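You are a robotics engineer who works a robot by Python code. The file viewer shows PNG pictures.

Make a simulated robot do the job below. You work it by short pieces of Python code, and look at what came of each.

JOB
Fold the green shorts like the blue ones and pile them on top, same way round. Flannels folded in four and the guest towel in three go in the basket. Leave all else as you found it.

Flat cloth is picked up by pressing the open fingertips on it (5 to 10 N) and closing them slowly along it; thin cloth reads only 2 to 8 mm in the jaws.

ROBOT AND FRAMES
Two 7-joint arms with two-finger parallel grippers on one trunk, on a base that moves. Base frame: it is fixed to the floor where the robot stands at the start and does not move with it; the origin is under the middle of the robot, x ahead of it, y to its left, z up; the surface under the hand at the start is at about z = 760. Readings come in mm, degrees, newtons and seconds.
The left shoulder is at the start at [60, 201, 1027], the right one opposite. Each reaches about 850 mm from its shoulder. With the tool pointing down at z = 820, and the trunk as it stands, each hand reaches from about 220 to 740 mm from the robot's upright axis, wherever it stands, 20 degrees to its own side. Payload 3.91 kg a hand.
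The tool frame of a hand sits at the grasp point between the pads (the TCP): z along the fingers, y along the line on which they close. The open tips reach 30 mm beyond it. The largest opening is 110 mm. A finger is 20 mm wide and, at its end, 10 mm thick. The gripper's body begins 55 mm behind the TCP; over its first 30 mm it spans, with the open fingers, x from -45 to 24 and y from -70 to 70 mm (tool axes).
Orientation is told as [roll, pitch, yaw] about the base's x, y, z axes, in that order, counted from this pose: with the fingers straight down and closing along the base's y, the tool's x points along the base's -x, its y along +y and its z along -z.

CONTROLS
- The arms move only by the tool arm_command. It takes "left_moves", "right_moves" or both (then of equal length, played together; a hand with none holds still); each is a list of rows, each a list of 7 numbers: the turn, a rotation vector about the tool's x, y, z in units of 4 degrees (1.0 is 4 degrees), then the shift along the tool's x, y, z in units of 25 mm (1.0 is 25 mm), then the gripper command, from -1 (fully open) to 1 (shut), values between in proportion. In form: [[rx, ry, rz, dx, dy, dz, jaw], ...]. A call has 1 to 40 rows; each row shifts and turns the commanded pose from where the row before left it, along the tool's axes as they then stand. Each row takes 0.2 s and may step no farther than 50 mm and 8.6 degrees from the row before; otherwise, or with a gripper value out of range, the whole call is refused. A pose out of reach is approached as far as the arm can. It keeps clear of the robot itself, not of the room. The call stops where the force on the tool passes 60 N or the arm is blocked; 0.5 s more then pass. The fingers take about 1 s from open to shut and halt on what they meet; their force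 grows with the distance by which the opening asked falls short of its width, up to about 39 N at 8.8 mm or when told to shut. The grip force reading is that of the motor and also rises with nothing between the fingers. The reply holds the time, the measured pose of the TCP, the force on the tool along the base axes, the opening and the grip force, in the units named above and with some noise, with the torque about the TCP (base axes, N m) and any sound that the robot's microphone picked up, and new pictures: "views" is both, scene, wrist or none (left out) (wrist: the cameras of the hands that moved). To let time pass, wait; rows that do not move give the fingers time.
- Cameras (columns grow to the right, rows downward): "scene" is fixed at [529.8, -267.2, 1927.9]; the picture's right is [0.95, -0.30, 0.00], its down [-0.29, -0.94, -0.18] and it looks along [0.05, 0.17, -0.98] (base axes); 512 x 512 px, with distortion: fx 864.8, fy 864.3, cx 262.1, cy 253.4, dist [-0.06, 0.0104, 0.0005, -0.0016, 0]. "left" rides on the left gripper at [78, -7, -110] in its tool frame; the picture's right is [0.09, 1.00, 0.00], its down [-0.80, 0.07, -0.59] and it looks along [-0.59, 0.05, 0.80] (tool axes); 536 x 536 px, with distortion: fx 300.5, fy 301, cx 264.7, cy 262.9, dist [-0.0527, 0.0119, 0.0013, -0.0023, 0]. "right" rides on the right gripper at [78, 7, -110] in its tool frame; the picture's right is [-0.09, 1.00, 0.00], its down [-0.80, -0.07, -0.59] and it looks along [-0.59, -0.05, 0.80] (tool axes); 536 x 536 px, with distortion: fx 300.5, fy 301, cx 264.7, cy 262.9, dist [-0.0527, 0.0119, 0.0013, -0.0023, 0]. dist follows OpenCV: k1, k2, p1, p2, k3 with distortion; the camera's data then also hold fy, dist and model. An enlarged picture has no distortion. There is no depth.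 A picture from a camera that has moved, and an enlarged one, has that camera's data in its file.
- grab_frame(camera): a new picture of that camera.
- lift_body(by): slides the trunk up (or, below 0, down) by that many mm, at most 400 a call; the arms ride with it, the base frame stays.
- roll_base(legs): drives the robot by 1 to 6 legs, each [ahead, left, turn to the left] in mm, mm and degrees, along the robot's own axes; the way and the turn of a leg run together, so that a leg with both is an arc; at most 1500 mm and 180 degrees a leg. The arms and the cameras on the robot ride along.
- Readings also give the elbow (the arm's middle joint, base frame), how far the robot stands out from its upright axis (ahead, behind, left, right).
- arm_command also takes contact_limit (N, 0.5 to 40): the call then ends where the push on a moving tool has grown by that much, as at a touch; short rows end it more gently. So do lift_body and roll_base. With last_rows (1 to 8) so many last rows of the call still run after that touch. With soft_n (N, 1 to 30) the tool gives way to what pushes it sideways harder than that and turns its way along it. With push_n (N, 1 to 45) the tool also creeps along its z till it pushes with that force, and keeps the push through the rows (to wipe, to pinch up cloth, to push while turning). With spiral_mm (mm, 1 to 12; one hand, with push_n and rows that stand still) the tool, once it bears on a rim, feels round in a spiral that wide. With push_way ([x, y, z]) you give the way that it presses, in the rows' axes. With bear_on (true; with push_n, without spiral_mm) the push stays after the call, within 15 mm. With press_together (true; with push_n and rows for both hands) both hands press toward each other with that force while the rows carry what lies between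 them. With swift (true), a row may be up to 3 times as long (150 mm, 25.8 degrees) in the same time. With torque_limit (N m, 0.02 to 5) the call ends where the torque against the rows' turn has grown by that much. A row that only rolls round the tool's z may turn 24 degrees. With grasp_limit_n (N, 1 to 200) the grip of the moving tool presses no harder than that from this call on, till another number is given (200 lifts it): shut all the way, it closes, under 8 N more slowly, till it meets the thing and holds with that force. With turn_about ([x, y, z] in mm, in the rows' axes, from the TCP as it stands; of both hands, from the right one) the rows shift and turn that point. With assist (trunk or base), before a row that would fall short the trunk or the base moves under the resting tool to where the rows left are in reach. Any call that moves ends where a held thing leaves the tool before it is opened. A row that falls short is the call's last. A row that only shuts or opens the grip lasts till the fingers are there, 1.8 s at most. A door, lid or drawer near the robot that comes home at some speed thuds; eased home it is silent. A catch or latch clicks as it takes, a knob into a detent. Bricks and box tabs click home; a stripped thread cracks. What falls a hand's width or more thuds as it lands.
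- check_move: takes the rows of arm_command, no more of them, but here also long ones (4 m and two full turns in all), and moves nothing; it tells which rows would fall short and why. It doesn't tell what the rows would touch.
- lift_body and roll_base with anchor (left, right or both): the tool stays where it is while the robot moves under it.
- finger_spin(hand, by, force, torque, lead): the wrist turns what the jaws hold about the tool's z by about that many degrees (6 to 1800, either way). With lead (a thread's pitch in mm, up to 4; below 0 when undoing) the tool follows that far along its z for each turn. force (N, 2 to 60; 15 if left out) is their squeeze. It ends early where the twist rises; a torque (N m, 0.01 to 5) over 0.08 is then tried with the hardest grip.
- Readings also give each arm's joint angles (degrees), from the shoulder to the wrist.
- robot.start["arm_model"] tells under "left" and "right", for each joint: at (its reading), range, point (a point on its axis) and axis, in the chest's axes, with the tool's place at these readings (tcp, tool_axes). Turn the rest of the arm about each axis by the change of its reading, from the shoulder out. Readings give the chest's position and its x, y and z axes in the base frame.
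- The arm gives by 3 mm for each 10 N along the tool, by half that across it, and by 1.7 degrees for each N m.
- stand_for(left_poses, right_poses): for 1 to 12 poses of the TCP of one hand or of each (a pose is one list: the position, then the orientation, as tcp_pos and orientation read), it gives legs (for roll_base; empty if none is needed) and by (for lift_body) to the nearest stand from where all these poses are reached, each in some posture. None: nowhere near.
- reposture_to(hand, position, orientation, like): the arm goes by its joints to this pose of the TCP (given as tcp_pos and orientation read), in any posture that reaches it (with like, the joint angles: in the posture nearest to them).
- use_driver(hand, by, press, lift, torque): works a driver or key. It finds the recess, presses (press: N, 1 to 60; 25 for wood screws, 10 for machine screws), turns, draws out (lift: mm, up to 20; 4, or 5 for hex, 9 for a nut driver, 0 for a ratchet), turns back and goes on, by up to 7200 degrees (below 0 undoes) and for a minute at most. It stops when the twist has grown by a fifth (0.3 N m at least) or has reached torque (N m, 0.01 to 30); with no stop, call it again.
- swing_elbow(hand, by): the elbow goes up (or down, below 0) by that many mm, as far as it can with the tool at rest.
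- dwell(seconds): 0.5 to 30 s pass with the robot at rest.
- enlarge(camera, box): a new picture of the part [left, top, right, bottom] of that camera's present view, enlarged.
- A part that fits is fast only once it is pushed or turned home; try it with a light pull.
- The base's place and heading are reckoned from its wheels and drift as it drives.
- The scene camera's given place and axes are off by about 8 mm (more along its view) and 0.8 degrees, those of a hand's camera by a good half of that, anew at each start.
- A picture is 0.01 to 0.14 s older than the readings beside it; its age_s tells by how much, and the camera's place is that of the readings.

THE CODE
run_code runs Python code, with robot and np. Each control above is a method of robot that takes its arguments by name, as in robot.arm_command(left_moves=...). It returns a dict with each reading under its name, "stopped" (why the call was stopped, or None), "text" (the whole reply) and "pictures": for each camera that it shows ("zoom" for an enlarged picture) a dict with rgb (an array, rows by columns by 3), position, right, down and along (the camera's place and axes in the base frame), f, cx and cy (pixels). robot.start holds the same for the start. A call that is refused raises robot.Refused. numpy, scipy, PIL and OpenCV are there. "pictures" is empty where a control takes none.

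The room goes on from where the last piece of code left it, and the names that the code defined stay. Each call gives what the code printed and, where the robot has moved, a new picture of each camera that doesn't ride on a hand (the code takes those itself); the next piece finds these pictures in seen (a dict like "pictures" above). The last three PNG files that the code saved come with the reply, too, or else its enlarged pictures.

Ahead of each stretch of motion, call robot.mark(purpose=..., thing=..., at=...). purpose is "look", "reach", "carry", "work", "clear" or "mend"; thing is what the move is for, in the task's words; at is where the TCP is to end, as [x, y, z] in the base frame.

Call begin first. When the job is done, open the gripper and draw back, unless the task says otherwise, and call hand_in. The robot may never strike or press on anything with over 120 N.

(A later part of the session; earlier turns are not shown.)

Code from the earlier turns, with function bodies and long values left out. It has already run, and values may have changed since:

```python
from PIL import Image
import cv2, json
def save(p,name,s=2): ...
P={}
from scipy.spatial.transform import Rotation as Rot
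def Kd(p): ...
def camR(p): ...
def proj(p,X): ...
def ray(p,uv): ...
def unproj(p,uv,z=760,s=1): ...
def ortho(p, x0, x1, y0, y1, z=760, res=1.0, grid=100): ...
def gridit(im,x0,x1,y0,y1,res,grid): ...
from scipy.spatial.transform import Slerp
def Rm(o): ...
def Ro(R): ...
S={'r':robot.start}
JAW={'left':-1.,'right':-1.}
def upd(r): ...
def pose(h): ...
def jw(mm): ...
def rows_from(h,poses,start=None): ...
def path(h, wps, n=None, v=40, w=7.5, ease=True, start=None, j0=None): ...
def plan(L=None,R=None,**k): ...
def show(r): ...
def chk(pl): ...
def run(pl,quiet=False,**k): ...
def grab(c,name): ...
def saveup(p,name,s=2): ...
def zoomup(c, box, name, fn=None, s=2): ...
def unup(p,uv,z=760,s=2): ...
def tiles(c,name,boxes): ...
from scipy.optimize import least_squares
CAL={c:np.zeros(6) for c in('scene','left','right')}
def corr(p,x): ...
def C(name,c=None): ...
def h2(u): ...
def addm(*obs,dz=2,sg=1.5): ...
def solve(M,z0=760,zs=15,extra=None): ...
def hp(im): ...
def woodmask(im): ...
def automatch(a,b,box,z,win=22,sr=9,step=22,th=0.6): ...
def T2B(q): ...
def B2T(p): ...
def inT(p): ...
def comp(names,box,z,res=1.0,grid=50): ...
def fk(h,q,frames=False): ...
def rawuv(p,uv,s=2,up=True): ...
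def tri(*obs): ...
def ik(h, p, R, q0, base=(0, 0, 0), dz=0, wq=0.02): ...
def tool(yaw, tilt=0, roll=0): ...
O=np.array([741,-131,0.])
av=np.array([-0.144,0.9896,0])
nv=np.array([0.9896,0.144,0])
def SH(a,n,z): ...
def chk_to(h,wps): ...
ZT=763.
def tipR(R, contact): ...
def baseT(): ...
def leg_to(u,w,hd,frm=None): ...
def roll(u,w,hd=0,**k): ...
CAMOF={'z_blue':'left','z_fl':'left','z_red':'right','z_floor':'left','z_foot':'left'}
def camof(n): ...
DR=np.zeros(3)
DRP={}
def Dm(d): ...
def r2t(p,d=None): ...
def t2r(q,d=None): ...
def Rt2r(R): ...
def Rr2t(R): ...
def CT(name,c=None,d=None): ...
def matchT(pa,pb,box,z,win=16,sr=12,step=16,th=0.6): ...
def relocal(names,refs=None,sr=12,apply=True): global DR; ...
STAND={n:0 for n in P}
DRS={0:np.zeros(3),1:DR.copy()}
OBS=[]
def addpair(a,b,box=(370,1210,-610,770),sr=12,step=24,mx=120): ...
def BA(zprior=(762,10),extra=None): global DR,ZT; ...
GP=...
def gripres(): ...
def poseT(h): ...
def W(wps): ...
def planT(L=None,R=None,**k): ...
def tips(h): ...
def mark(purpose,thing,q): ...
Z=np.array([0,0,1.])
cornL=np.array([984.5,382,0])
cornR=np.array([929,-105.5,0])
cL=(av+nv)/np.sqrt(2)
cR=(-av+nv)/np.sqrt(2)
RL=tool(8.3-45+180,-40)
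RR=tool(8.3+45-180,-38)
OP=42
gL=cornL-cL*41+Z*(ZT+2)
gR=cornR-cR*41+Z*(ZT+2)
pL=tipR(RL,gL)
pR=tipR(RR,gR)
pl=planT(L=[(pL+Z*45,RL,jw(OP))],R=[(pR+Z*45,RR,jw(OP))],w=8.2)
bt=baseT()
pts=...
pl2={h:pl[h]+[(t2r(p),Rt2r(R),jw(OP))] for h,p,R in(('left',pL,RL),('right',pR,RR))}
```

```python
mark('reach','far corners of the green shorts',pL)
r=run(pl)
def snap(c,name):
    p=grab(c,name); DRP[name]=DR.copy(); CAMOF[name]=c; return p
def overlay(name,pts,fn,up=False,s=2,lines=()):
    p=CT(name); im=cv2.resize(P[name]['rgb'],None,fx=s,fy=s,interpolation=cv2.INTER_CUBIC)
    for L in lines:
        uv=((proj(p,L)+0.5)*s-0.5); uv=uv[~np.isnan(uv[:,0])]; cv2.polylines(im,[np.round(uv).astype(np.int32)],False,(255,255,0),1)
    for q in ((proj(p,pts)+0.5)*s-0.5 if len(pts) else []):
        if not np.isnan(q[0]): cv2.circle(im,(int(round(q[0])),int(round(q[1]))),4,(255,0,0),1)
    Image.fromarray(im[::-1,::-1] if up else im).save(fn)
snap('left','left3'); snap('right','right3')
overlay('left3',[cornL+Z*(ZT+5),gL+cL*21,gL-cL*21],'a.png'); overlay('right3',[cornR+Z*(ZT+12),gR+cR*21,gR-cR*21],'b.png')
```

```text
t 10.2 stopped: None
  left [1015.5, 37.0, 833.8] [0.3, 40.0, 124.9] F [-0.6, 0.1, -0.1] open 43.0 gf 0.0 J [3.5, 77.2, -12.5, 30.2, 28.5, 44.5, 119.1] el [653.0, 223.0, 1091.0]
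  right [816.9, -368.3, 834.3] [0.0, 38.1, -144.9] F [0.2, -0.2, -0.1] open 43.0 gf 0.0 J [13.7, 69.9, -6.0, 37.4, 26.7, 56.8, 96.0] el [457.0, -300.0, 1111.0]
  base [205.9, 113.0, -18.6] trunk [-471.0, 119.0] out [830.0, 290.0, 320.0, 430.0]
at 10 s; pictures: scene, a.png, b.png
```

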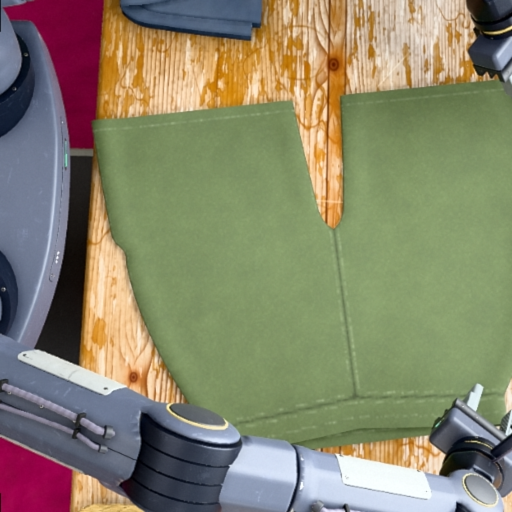

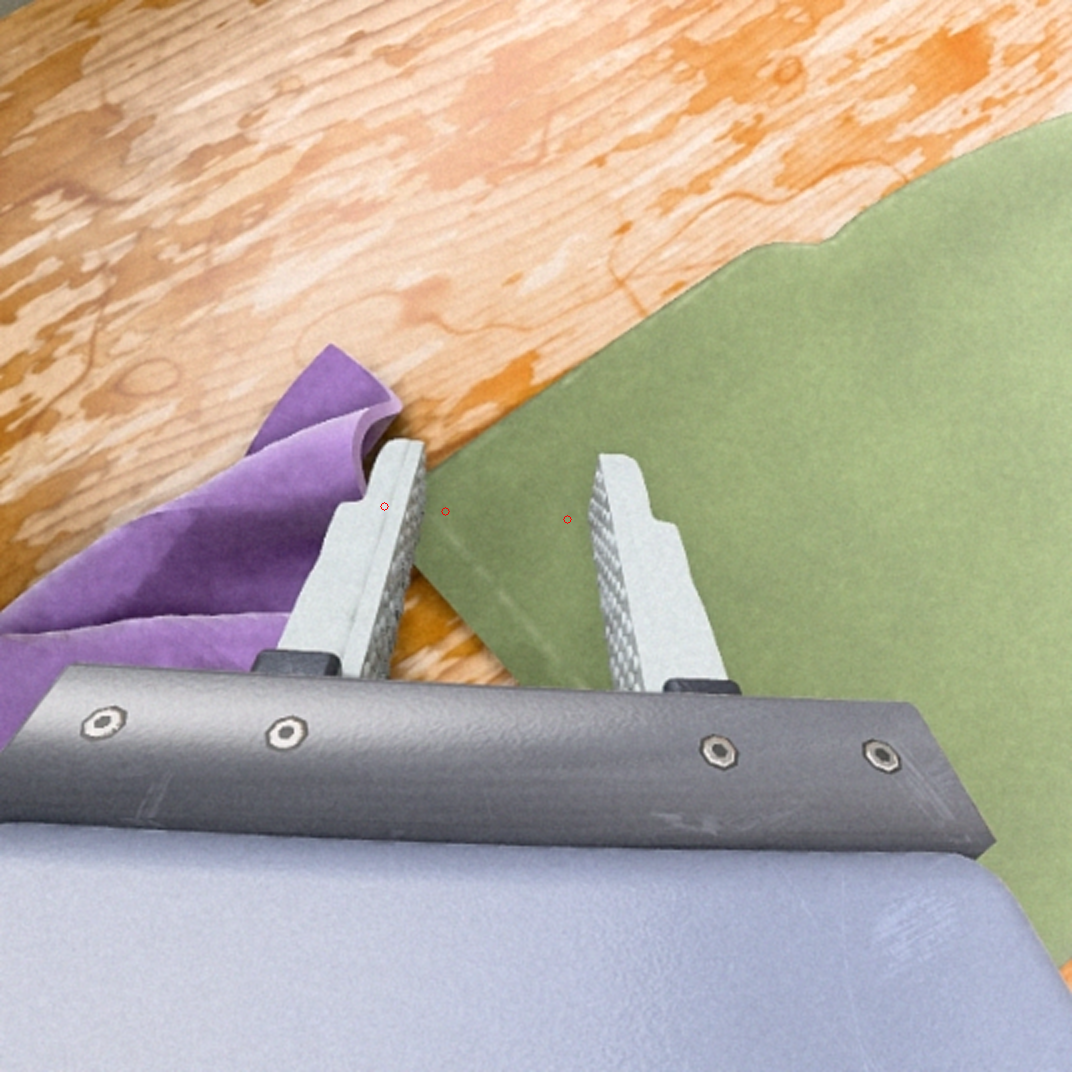

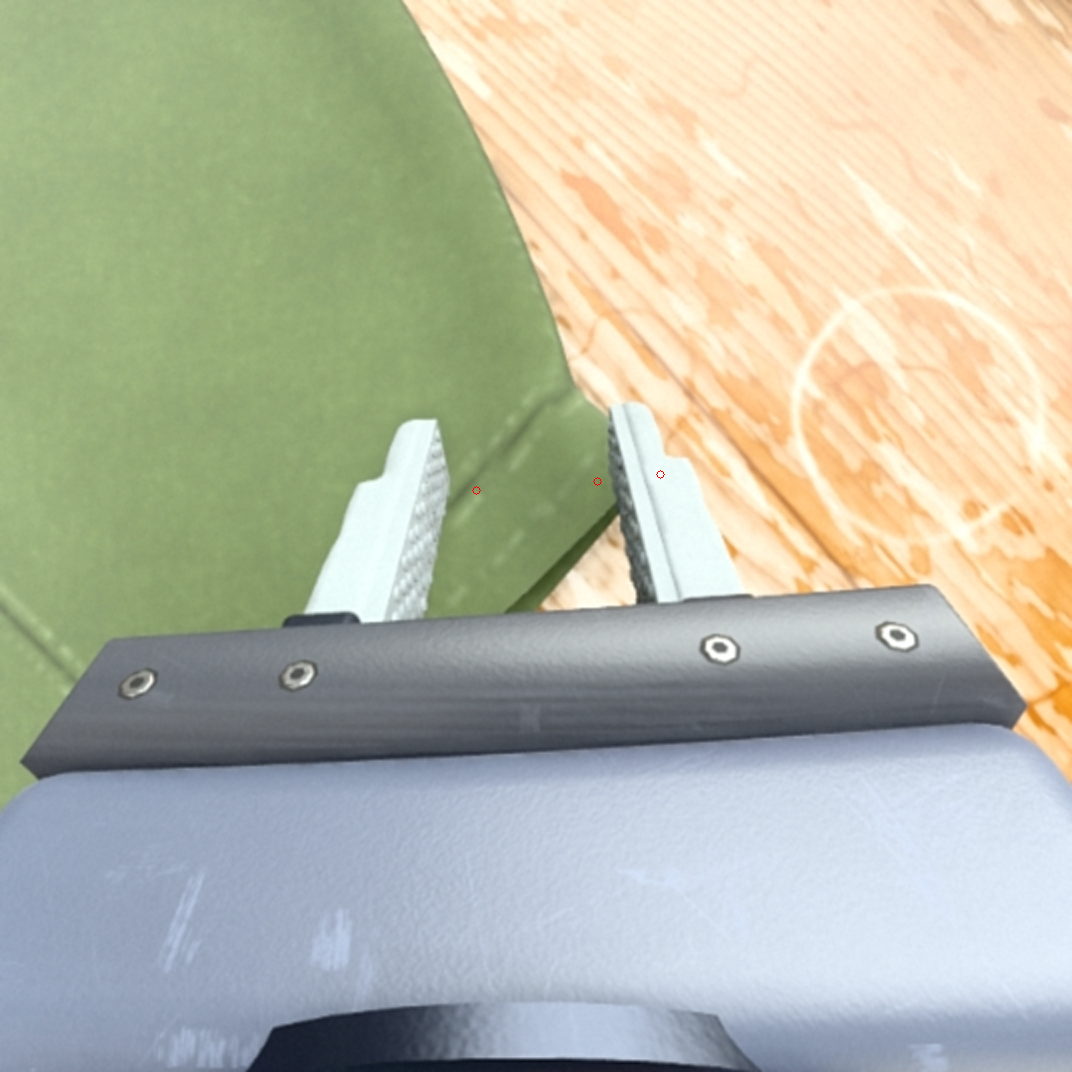

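```python
pL=pL+cL*2
mark('reach','far corners of the green shorts',pL)
run(planT(L=[(pL+Z*6,RL,None)],R=[(pR+Z*6,RR,None)],v=15),quiet=True)
def still(h,n): return [[0,0,0,0,0,0,JAW[h]]]*n
def downway(hs): 
    v=np.mean([pose(h)[1].T@np.array([0,0,-1.]) for h in hs],0); return (v/np.linalg.norm(v)).tolist()
r=upd(robot.arm_command(left_moves=still('left',5),right_moves=still('right',5),push_n=7,push_way=downway(['left','right']))); show(r)
def low(h):
    p,R=poseT(h); return min((p+R@np.array([x,0,30]))[2] for x in(-8,8))
print(low('left'),low('right'))
snap('left','left4'); snap('right','right4'); save(P['left4'],'a.png'); save(P['right4'],'b.png')
```

```text
t 13.2 stopped: None
  left [1017.4, 38.8, 791.1] [-0.3, 40.2, 125.1] F [-0.8, 0.0, 7.9] open 42.2 gf 0.1 J [5.4, 82.5, -11.7, 26.7, 29.0, 42.2, 117.3] el [657.0, 222.0, 1058.0]
  right [816.0, -368.3, 793.2] [0.1, 38.4, -145.1] F [0.0, -0.3, 7.7] open 41.8 gf 0.0 J [15.4, 74.4, -5.2, 35.6, 27.5, 54.4, 93.6] el [462.0, -303.0, 1083.0]
  base [205.9, 113.0, -18.6] trunk [-471.0, 119.0] out [830.0, 290.0, 330.0, 430.0]
763.0227717369785 764.7200498469911
at 13 s; pictures: scene, a.png, b.png
```

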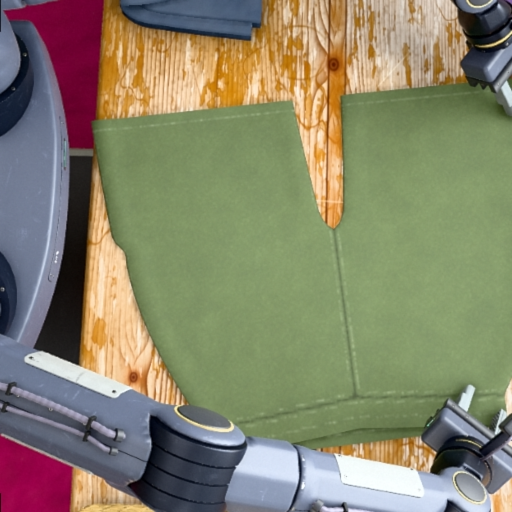

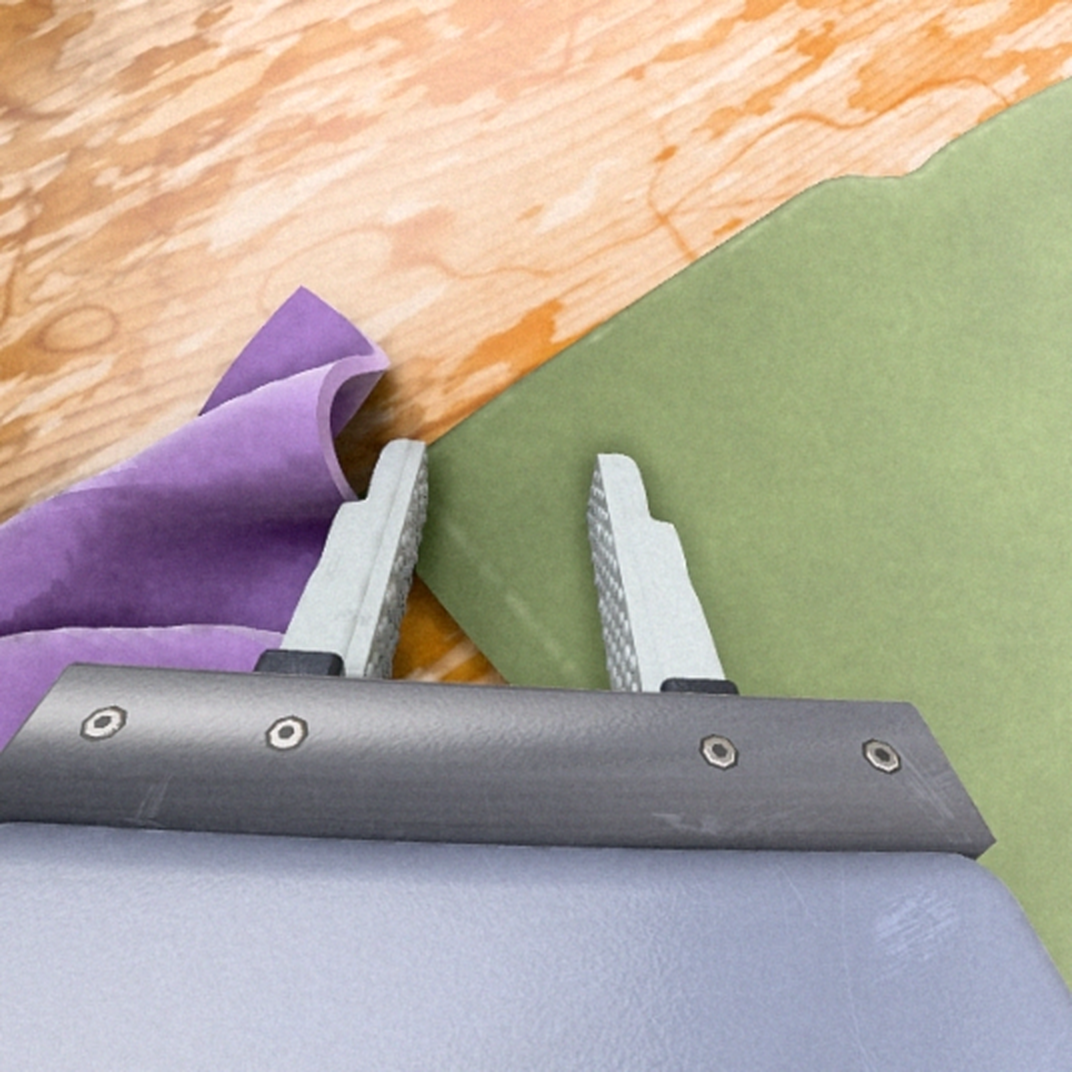

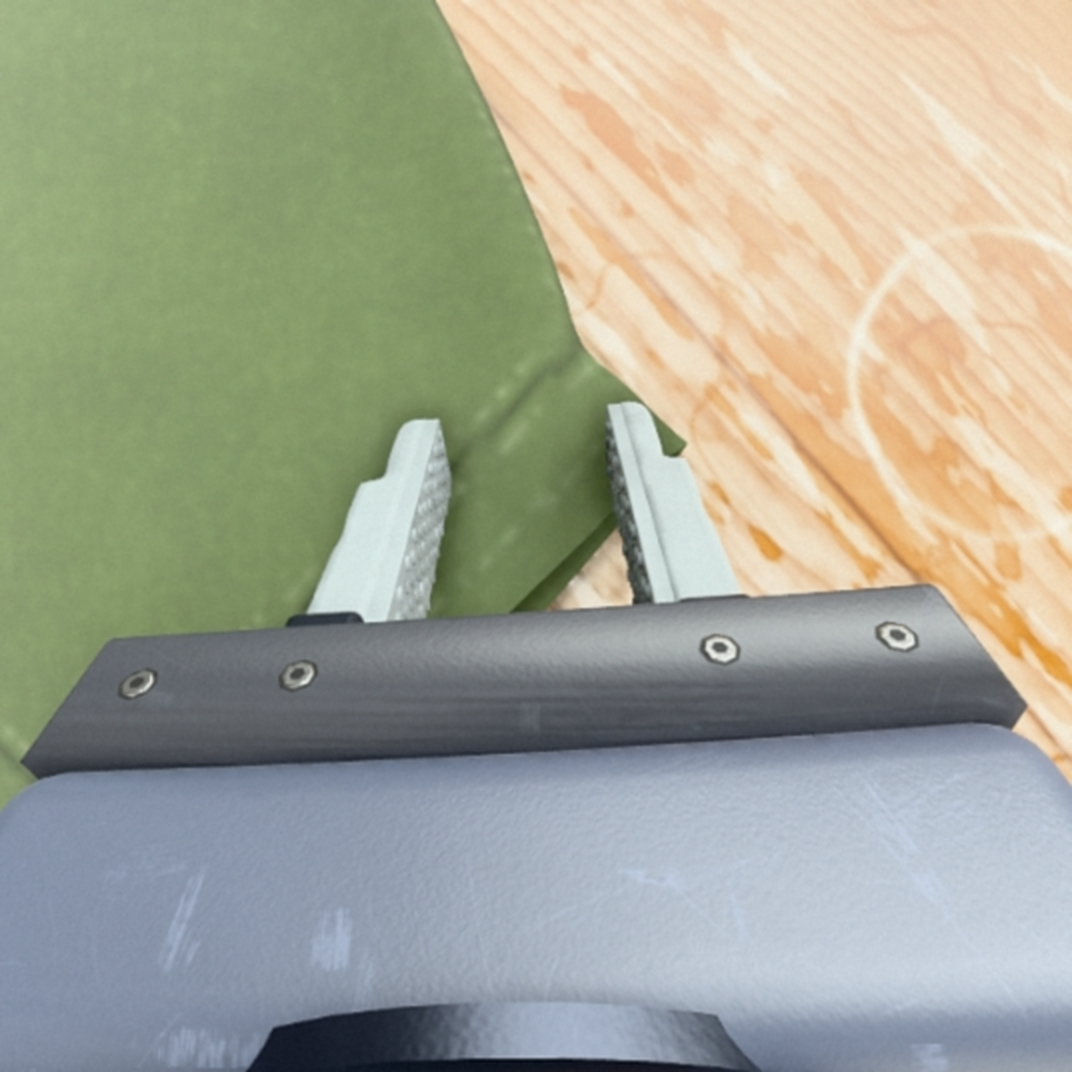

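```python
ZT=760.
def pinch(shift,push=7,step=6,hold=3):
    # shift: {hand: total shift of the hand in the table frame while the jaws close}
    rows={}; n=max(int(np.ceil(S['r'][h+'_opening']/step)) for h in shift)
    for h,s in shift.items():
        o=S['r'][h+'_opening']; d=poseT(h)[1].T@np.array(s,float)/n/25
        rows[h+'_moves']=[[0,0,0,*map(float,d),jw(o*(1-(i+1)/n))] for i in range(n)]+[[0,0,0,0,0,0,1.]]*hold; JAW[h]=1.
    r=upd(robot.arm_command(**rows,push_n=push,push_way=downway(list(shift)))); show(r); print({h:(tips(h),round(low(h),1)) for h in shift}); return r
mark('work','green shorts: pinch the far corners',pL-cL*16)
pinch({'left':-cL*16,'right':-cR*16})
snap('left','left5'); snap('right','right5'); save(P['left5'],'a.png'); save(P['right5'],'b.png')
```

```text
t 15.7 stopped: None
  left [1005.5, 30.5, 791.2] [-0.6, 40.6, 125.0] F [1.2, 0.6, 7.6] open 2.9 gf 39.1 J [4.2, 79.5, -10.5, 34.2, 29.7, 37.6, 115.4] el [655.0, 222.0, 1077.0]
  right [807.8, -356.7, 793.3] [0.5, 38.2, -145.2] F [2.0, -1.9, 7.2] open 5.4 gf 5.9 J [14.7, 71.1, -4.7, 43.2, 27.9, 49.9, 92.1] el [457.0, -303.0, 1103.0]
  base [205.9, 113.0, -18.6] trunk [-471.0, 119.0] out [810.0, 290.0, 320.0, 420.0]
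{'left': (array([958.1, 335.6, 768.4]), np.float64(763.2)), 'right': (array([888.3, -68.1, 769.7]), np.float64(764.8))}
at 16 s; pictures: scene, a.png, b.png
```

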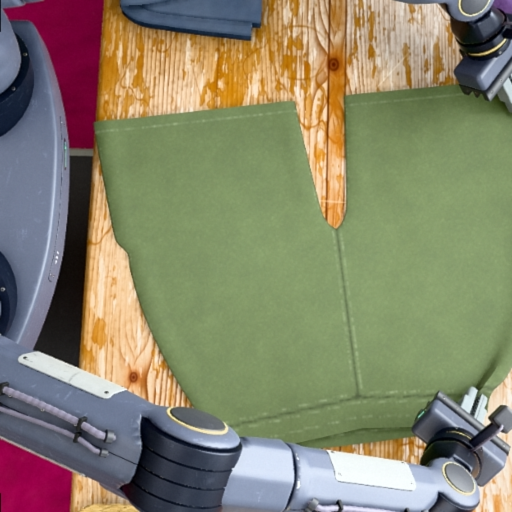

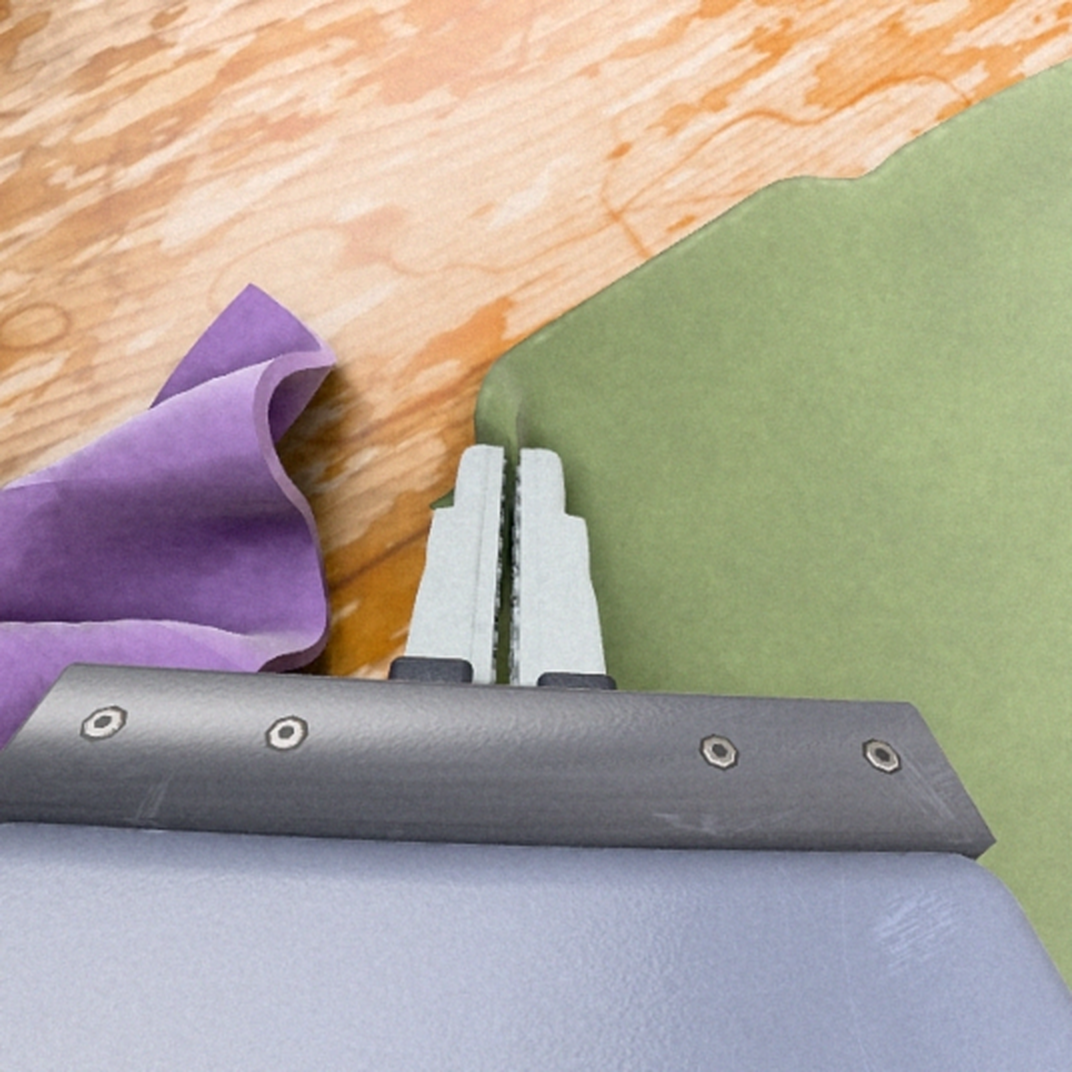

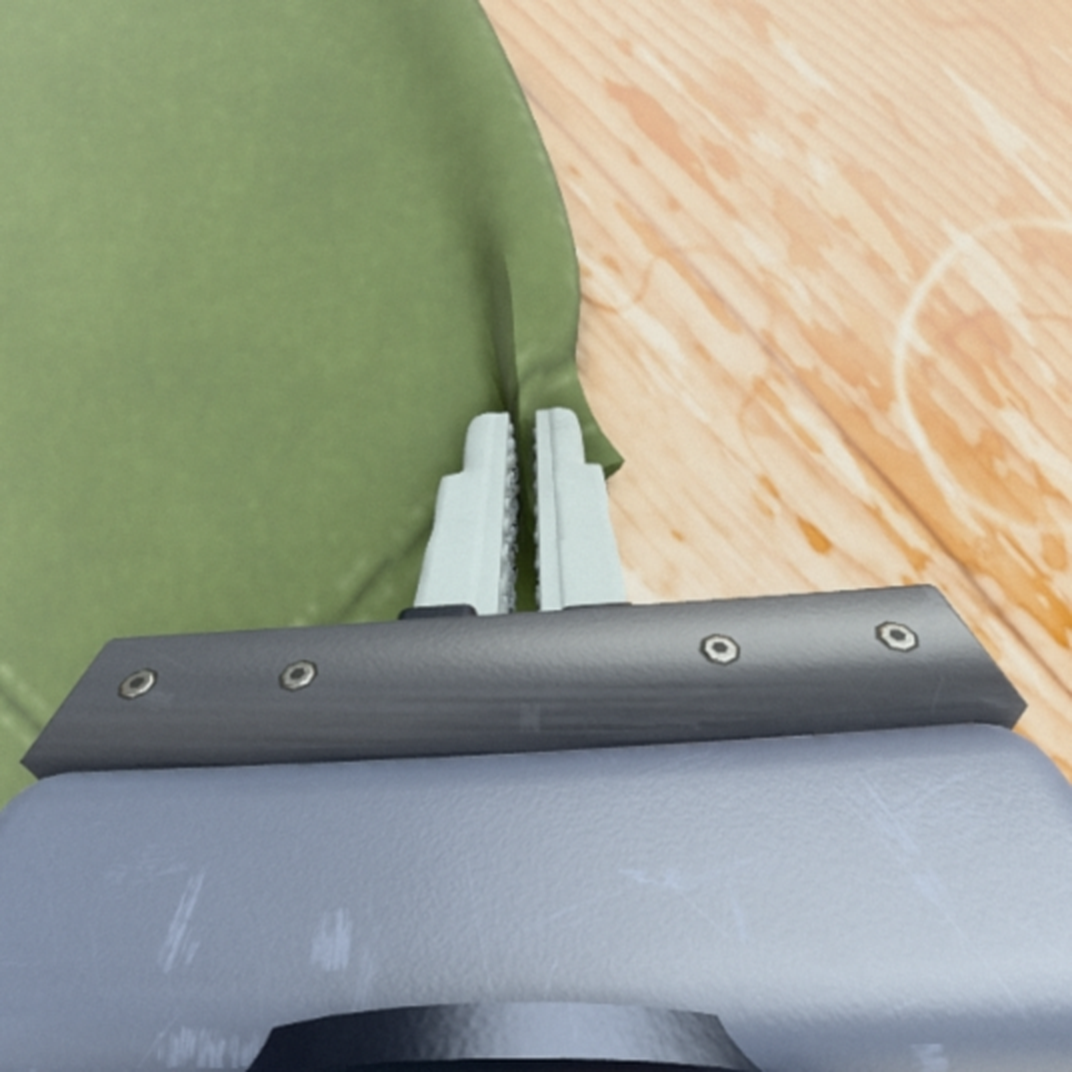

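```python
r1,r2=CT('right1'),CT('right2'); zr=CT('z_red'); zr2=CT('zr_red2')
print('rim far-left outer',tri((zr,rawuv(zr,[3,893])),(zr2,rawuv(zr2,[193,1022]))),tri((r1,rawuv(r1,[483,718])),(r2,rawuv(r2,[443,797]))))
for z in(835,845):
    print(z,'rim',unup(r1,[[483,718],[533,1070],[876,640],[1070,872]],z),unup(r2,[[443,797],[555,1030]],z),unproj(CT('scene1'),[[80,510],[95,504],[200,505],[355,506]],z))
print('floor',unup(r1,[[503,780],[850,705],[1065,1030]],768))
print('near outer foot',unproj(CT('right0'),[[322,130],[320,400],[10,55]],762,s=2), 'rim',unproj(CT('right0'),[[230,152],[5,95],[250,460]],842,s=2))
P['sc5']=seen['scene']
pts=unproj(CT('sc5'),[[94,121],[295,101],[344,95],[336,229],[358,396]],ZT+4); print(np.c_[pts,(pts-O)@av,(pts-O)@nv])
pts=unproj(CT('scene1'),[[92,120],[293,101],[341,95],[334,229],[356,396]],ZT+4); print(np.c_[pts,(pts-O)@av,(pts-O)@nv])
def gpts(op=10):
    pts=[]
    for s in(-1,1):
        for x in(-10,10):
            pts+= [[x,s*(op/2+10),28],[x,s*(op/2+17),0],[x,s*(op/2+20),-50]]
        for z in(-55,-70,-85,-110,-135):
            for x in(-45,-10,24): pts.append([x,s*max(56,op/2+17),z])
            pts+=[[-45,0,z],[24,0,z]]
    for z,rad in((-150,48),(-175,52),(-205,60),(-235,55)):
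        for a in np.arange(0,6.28,0.5): pts.append([rad*np.cos(a),rad*np.sin(a),z])
    for y in(-28,28): pts+=[[94,y,-96],[114,y,-122],[62,y,-120],[80,y,-148]]
    return np.array(pts,float)
def boxd(X,lo,hi):
    d=np.maximum(np.maximum(np.array(lo)-X,X-np.array(hi)),0); return np.linalg.norm(d,axis=1).min()
```

```text
rim far-left outer (array([ 741.2, -215.2,  853.4]), [0.4, 0.4]) (array([ 736.8, -217.2,  856.9]), [0.7, 0.7])
835 rim [[ 752.7 -217.6  835. ]
 [ 504.  -216.5  835. ]
 [ 759.9 -607.7  835. ]
 [ 532.5 -612.   835. ]] [[ 748.4 -218.6  835. ]
 [ 574.2 -217.6  835. ]] [[ 387.9 -219.   835. ]
 [ 405.8 -211.3  835. ]
 [ 533.4 -208.9  835. ]
 [ 722.2 -205.7  835. ]]
845 rim [[ 745.7 -217.7  845. ]
 [ 502.5 -216.6  845. ]
 [ 752.7 -599.1  845. ]
 [ 530.3 -603.3  845. ]] [[ 742.9 -217.7  845. ]
 [ 572.5 -216.7  845. ]] [[ 389.8 -217.8  845. ]
 [ 407.5 -210.2  845. ]
 [ 533.9 -207.8  845. ]
 [ 721.  -204.6  845. ]]
floor [[ 728.4 -227.4  768. ]
 [ 735.4 -586.5  768. ]
 [ 459.4 -579.5  768. ]]
near outer foot [[ 382.4 -221.4  762. ]
 [ 499.  -216.5  762. ]
 [ 383.9 -336.1  762. ]] rim [[ 384.6 -224.8  842. ]
 [ 384.1 -284.6  842. ]
 [ 487.1 -221.1  842. ]]
[[ 362.2  296.7  764.   477.8 -313.3]
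 [ 641.7  334.3  764.   474.8  -31.2]
 [ 710.5  345.5  764.   475.9   38.5]
 [ 701.2  152.6  764.   286.4    1.4]
 [ 733.2  -72.   764.    59.5    0.7]]
[[ 359.3  298.1  764.   479.6 -315.9]
 [ 638.9  334.3  764.   475.2  -34.1]
 [ 706.3  345.4  764.   476.5   34.2]
 [ 698.4  152.7  764.   286.8   -1.3]
 [ 730.5  -71.9  764.    60.    -1.9]]
at 16 s; pictures: none, as the robot has not moved
```

```python
BLO=[380,-600,760]; BHI=[743,-208,856]
O=O+nv*1.0
HT=np.array([-8,0,30.])
H0={h:poseT(h)[0]+poseT(h)[1]@HT for h in('left','right')}; Rs0={h:poseT(h)[1] for h in H0}
AN={h:((H0[h]-O)@av,(H0[h]-O)@nv) for h in H0}; print(AN)
def rotv(ax,deg): return Rot.from_rotvec(np.array(ax)/np.linalg.norm(ax)*np.radians(deg)).as_matrix()
def endR(h,inpl,lean):
    s=1 if h=='left' else -1
    R=tool(8.3-s*45+180-s*90,-inpl); ce=(s*av-nv)/np.sqrt(2)
    return rotv(np.cross(Z,ce),lean)@R
Re={'left':endR('left',20,25),'right':endR('right',15,12)}
for h in Re:
    H=SH(AN[h][0],-AN[h][1],ZT+14); p=H-Re[h]@HT; X=p+gpts(30)@Re[h].T
    print(h,H,'z',Re[h][:,2].round(2).tolist(),'basket',boxd(X,BLO,BHI),'minz',X[:,2].min(), ik(h,p,Re[h],np.array(S['r'][h+'_joint angles']),(10,155,0))[:2])
def arcpose(h,th,k=0.94):
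    a,R_=AN[h]; t=np.radians(th); n=R_*np.cos(t)*(1-(1-k)*np.sin(t)**2); z=R_*k*np.sin(t)+ (ZT+4)+10*th/180
    Rr=Slerp([0,1],Rot.from_matrix([Rs0[h],Re[h]]))(np.clip((th-3)/165,0,1)).as_matrix()
    return SH(a,n,z)-Rr@HT,Rr,None
BK=140
thA={h:np.degrees(np.arccos(BK/2/(AN[h][1]*0.95))) for h in AN}; print(thA)
pl=planT(L=[arcpose('left',t) for t in np.linspace(0,thA['left'],7)[1:]],R=[arcpose('right',t) for t in np.linspace(0,thA['right'],7)[1:]],v=30)
print(len(pl['left'])); chk(pl)
```

```text
{'left': (np.float64(434.79781181821636), np.float64(276.7571122136245)), 'right': (np.float64(36.58383953817675), np.float64(149.38669779015518))}
left [405.5 259.6 774. ] z [0.11, -0.51, -0.85] basket 443.0444892824628 minz 764.5175011484416 (array([ 25.3,  43.2,  22. , 124.5, -17.4,  10.2,  55.2]), np.float64(0.019740615537373347))
right [ 588.9 -116.2  774. ] z [-0.09, 0.32, -0.94] basket 0.0 minz 770.1857026321078 (array([15.8, 57.1,  1. , 65.4, -4.2, 62.2, 22.9]), np.float64(0.00854979300654037))
{'left': np.float64(74.55926791821605), 'right': np.float64(60.44592367650279)}
12
every row is in reach
at 16 s; pictures: scene
```

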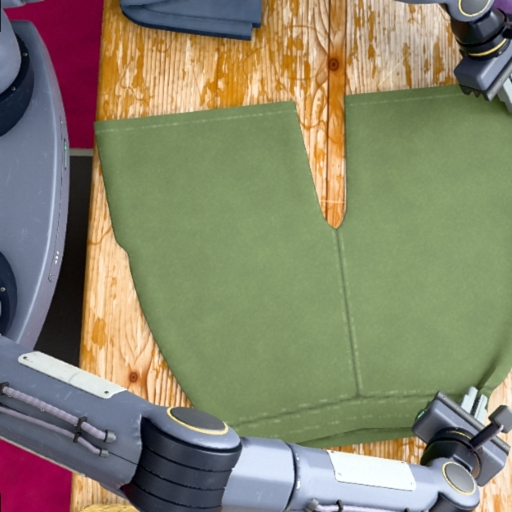

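```python
ideal=endR('right',38,90); H=SH(AN['right'][0],-AN['right'][1],ZT+16); best=[]
for yaw in range(-90,10,10):
  for ti in range(-45,46,5):
    for ro in range(-45,46,5):
        R=tool(yaw,ti,ro); X=H-R@HT+gpts(30)@R.T
        if boxd(X,BLO,BHI)>12 and X[:,2].min()>763: best.append((round(np.degrees(Rot.from_matrix(R.T@ideal).magnitude())),yaw,ti,ro,R[:,2].round(2).tolist()))
best.sort(); print(best[:12]); print(Ro(Rs0['right']),Ro(Re['right']))
```

```text
[(75, 0, 0, 15, [0.0, 0.26, -0.97]), (78, -10, 15, 15, [0.29, 0.21, -0.93]), (80, -10, -5, 10, [-0.05, 0.19, -0.98]), (80, -10, 20, 15, [0.37, 0.2, -0.91]), (80, 0, -10, 10, [-0.17, 0.17, -0.97]), (80, 0, -5, 10, [-0.09, 0.17, -0.98]), (80, 0, 0, 10, [0.0, 0.17, -0.98]), (80, 0, 5, 10, [0.09, 0.17, -0.98]), (81, -20, 15, 15, [0.32, 0.16, -0.93]), (81, -10, 0, 10, [0.03, 0.17, -0.98]), (81, -10, 5, 10, [0.11, 0.16, -0.98]), (81, -10, 25, 15, [0.45, 0.18, -0.88])]
[   0.5   38.2 -126.8] [ 12.4  14.7 -33.5]
at 16 s; pictures: none, as the robot has not moved
```

```python
Re['right']=tool(-22,12,11)
print([round(boxd(arcpose('right',t)[0]+gpts(30)@arcpose('right',t)[1].T,BLO,BHI)) for t in range(0,181,15)])
pl=planT(L=[arcpose('left',t) for t in np.linspace(0,thA['left'],7)[1:]],R=[arcpose('right',t) for t in np.linspace(0,thA['right'],7)[1:]],v=28)
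mark('work','green shorts: fold leg on leg',arcpose('left',180)[0])
r=run(pl)
snap('left','left6'); snap('right','right6'); save(P['left6'],'a.png'); save(P['right6'],'b.png')
```

```text
[57, 78, 87, 89, 97, 106, 111, 104, 91, 76, 61, 36, 18]
t 18.7 stopped: None
  left [803.1, 66.6, 1044.2] [-17.7, 35.6, 77.8] F [-0.5, -1.6, -1.2] open 2.7 gf 39.7 J [-5.1, 27.5, -5.0, 85.2, 20.3, 46.9, 87.7] el [503.0, 321.0, 1314.0]
  right [730.5, -336.9, 915.6] [15.9, 23.8, -103.6] F [0.5, 1.0, -0.1] open 5.3 gf 5.2 J [9.0, 47.7, -5.6, 64.3, 14.2, 56.0, 66.9] el [397.0, -285.0, 1228.0]
  base [205.9, 113.0, -18.6] trunk [-471.0, 119.0] out [680.0, 290.0, 350.0, 410.0]
at 20 s; pictures: scene, a.png, b.png
```

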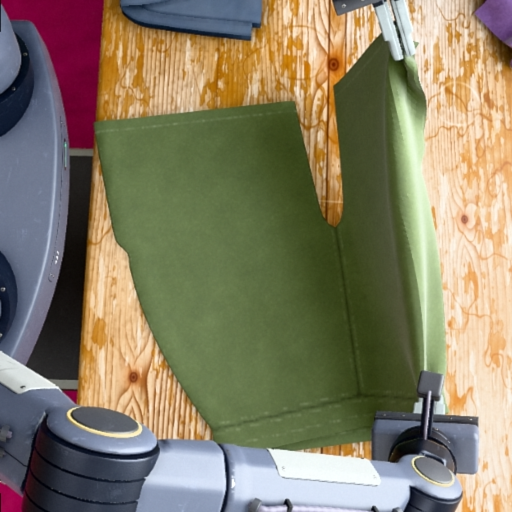

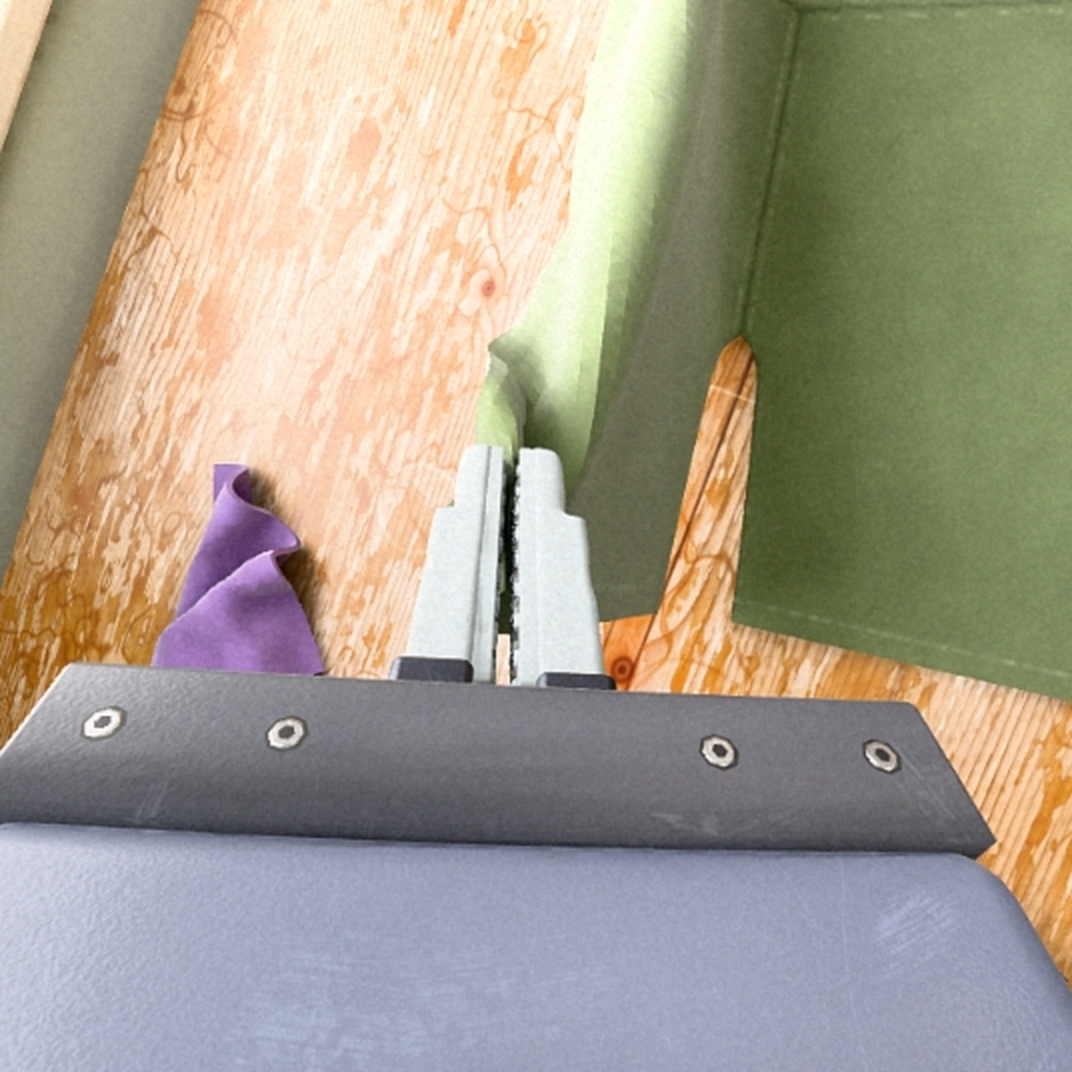

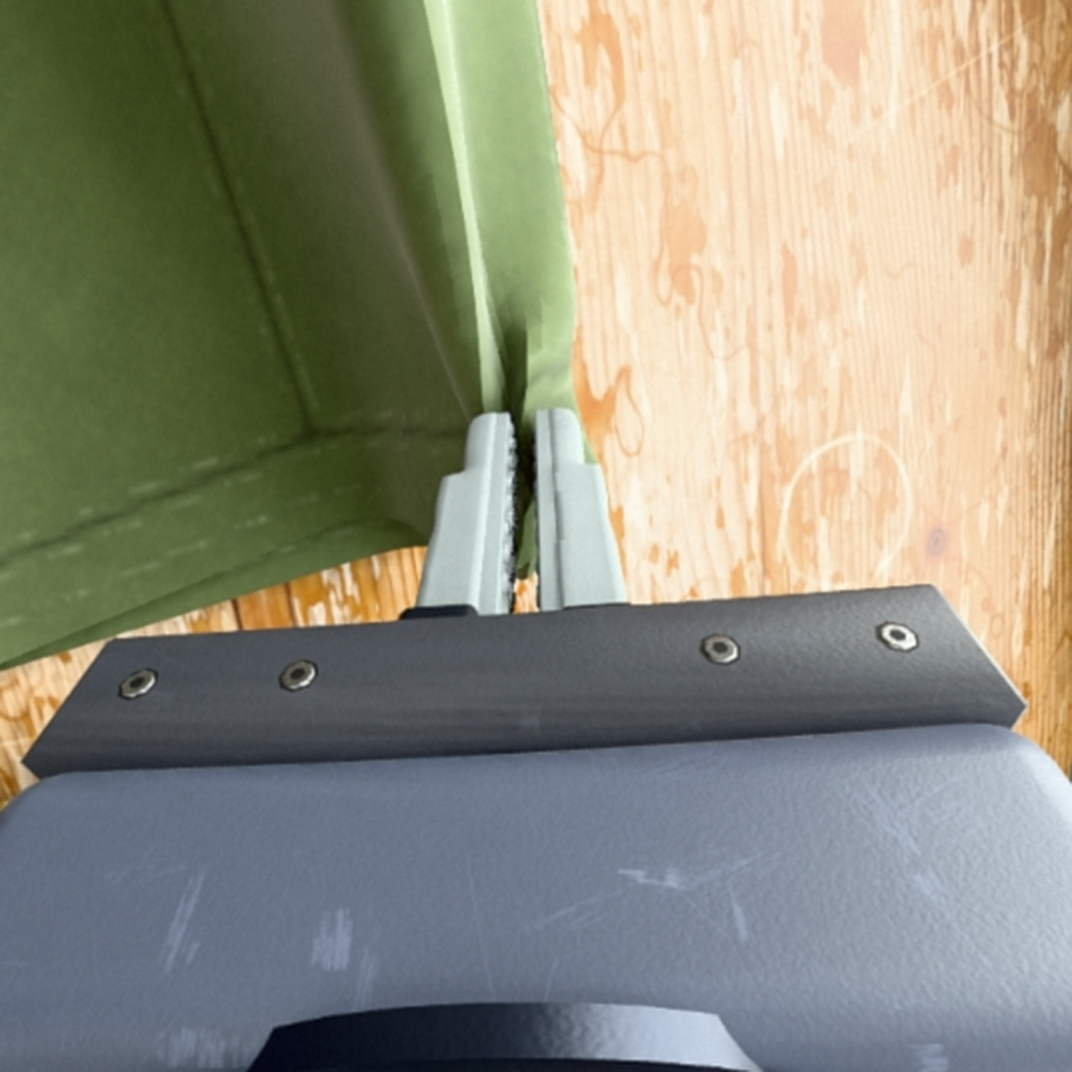

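```python
STAND.update({n:1 for n in('left3','right3','left4','right4','left5','right5','left6','right6')})
b=baseT(); r=roll(b[0]-BK*nv[0],b[1]-BK*nv[1],b[2])
snap('left','left7'); snap('right','right7')
relocal(['left7','right7'],refs=['scene1','left2','left6','right6'])
for h in('left','right'):
    H=poseT(h)[0]+poseT(h)[1]@HT; print(h,(H-O)@av,(H-O)@nv,H[2])
save(P['left7'],'a.png'); save(P['right7'],'b.png')
```

```text
leg [-138.7  -19.2    0. ]
t 21.5 stopped: None
  left [664.0, 95.5, 1044.6] [-17.7, 35.6, 78.1] F [-0.2, -1.6, -0.8] open 2.7 gf 38.7 J [-5.1, 27.5, -5.0, 85.2, 20.4, 46.9, 87.8] el [363.0, 348.0, 1314.0]
  right [593.1, -308.6, 915.9] [15.9, 23.8, -103.4] F [0.4, 1.2, -0.1] open 5.3 gf 5.6 J [9.1, 47.7, -5.6, 64.3, 14.3, 56.0, 66.9] el [260.0, -258.0, 1228.0]
  base [69.1, 139.4, -17.9] trunk [-471.0, 119.0] out [680.0, 290.0, 350.0, 410.0]
baseT [ 20.  154.3   1.1]
left7 scene1 70 [ 0.7 -1.1] [0.2 0.3]
left7 left2 208 [-1.6  0.2] [1.3 0.6]
left7 left6 436 [ 1.1 -1. ] [0.3 0.4]
left7 right6 83 [-0.8  1.3] [0.3 0.8]
right7 scene1 10 [ 1.8 -2.7] [0.8 0.3]
shift at [986.5 213.7] [0.77, -0.73, -0.0] med res 0.4736590601435182 DR [-1.36, -0.23, -0.59]
left 436.7256736495159 -71.14776252335487 1016.7047229759172
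right 40.70307282416848 -70.2036645000285 886.2730023549028
at 23 s; pictures: scene, a.png, b.png
```

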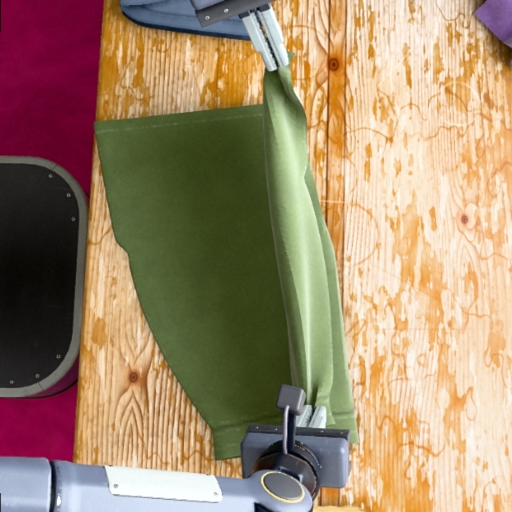

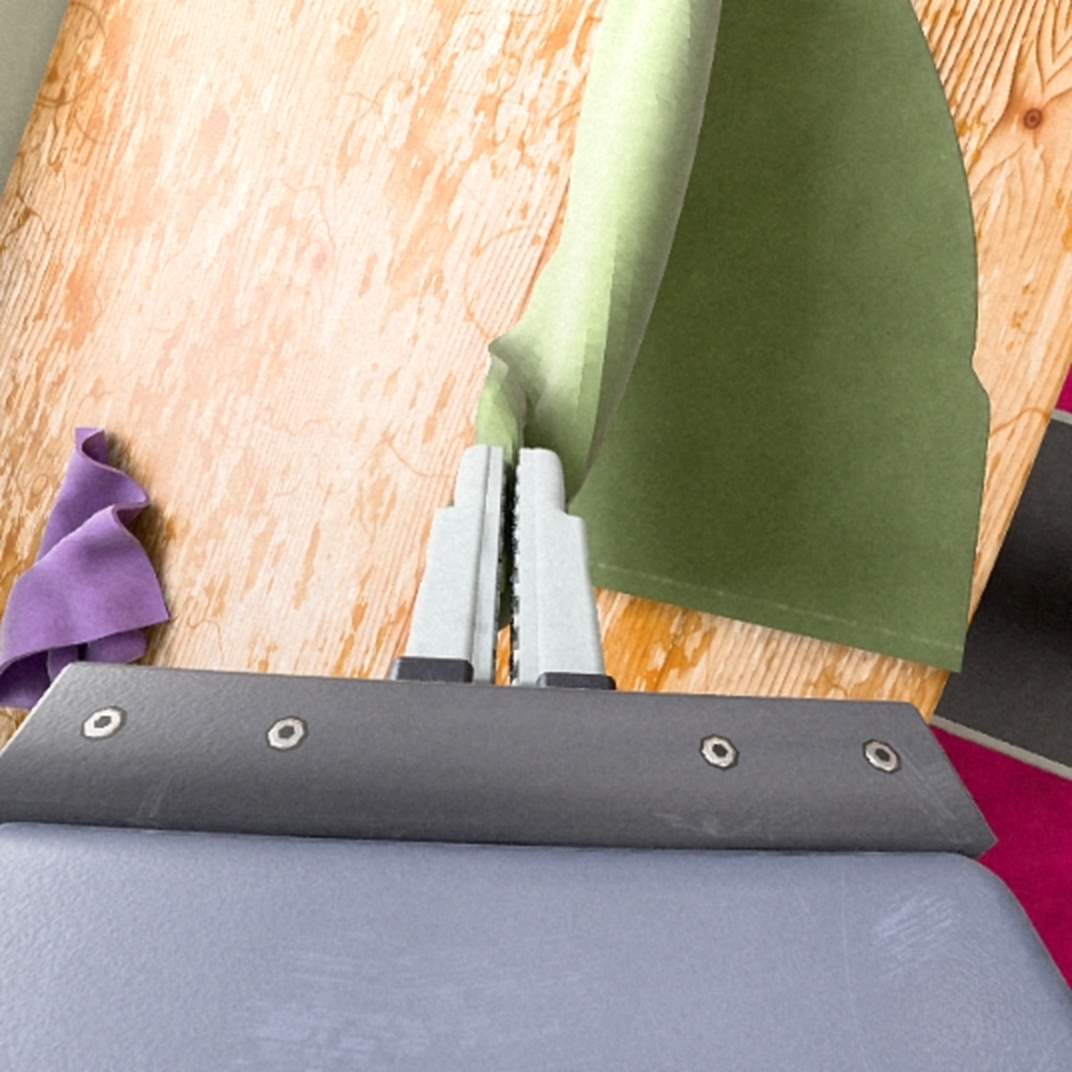

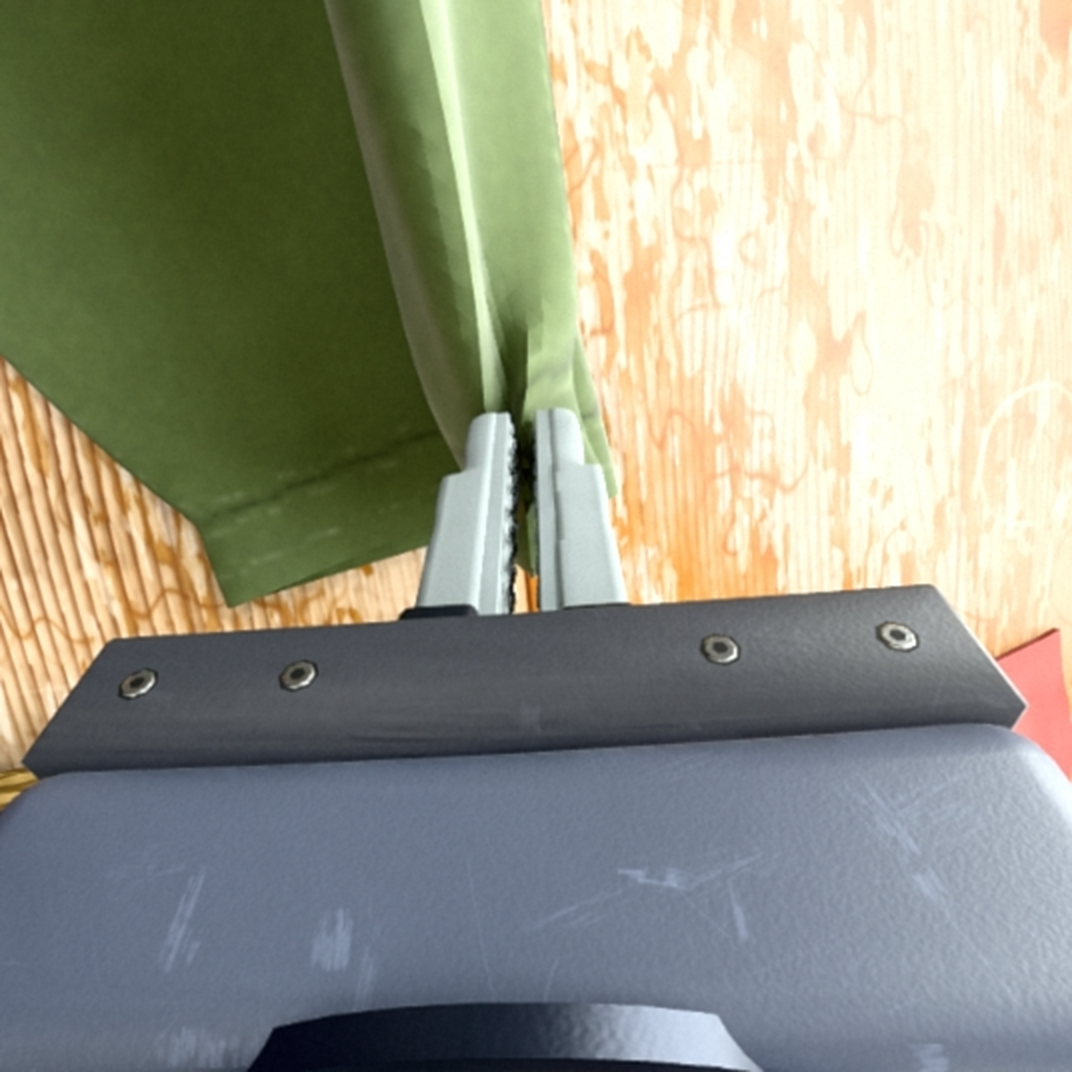

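```python
def arcs(h,th,sl,dz=0):
    p,R,_=arcpose(h,th); s=-1 if h=='left' else 1
    return p+s*av*sl+Z*dz,R,None
pl=planT(L=[arcs('left',t,s) for t,s in((118,4),(132,7),(146,7),(160,6))],R=[arcs('right',t,s) for t,s in((128,5),(138,8),(148,9),(158,8))],v=26)
print(len(pl['left'])); chk(pl)
r=run(pl)
snap('left','left8'); snap('right','right8'); save(P['left8'],'a.png'); save(P['right8'],'b.png')
save(grab('scene','sc8'),'c.png')
```

```text
11
every row is in reach
t 25.2 stopped: None
  left [479.8, 120.9, 890.0] [-26.5, 19.8, 30.2] F [0.1, -1.5, -0.3] open 2.6 gf 39.4 J [7.9, 26.2, 8.0, 123.1, 20.4, 24.7, 32.6] el [366.0, 382.0, 1305.0]
  right [523.3, -286.0, 853.2] [13.3, -9.2, -46.6] F [0.1, 0.7, -0.4] open 5.3 gf 4.9 J [5.8, 41.6, -5.0, 89.6, -11.6, 33.1, 24.5] el [240.0, -244.0, 1257.0]
  base [69.2, 139.4, -17.9] trunk [-471.0, 119.0] out [600.0, 290.0, 390.0, 370.0]
at 26 s; pictures: scene, a.png, b.png, c.png
```

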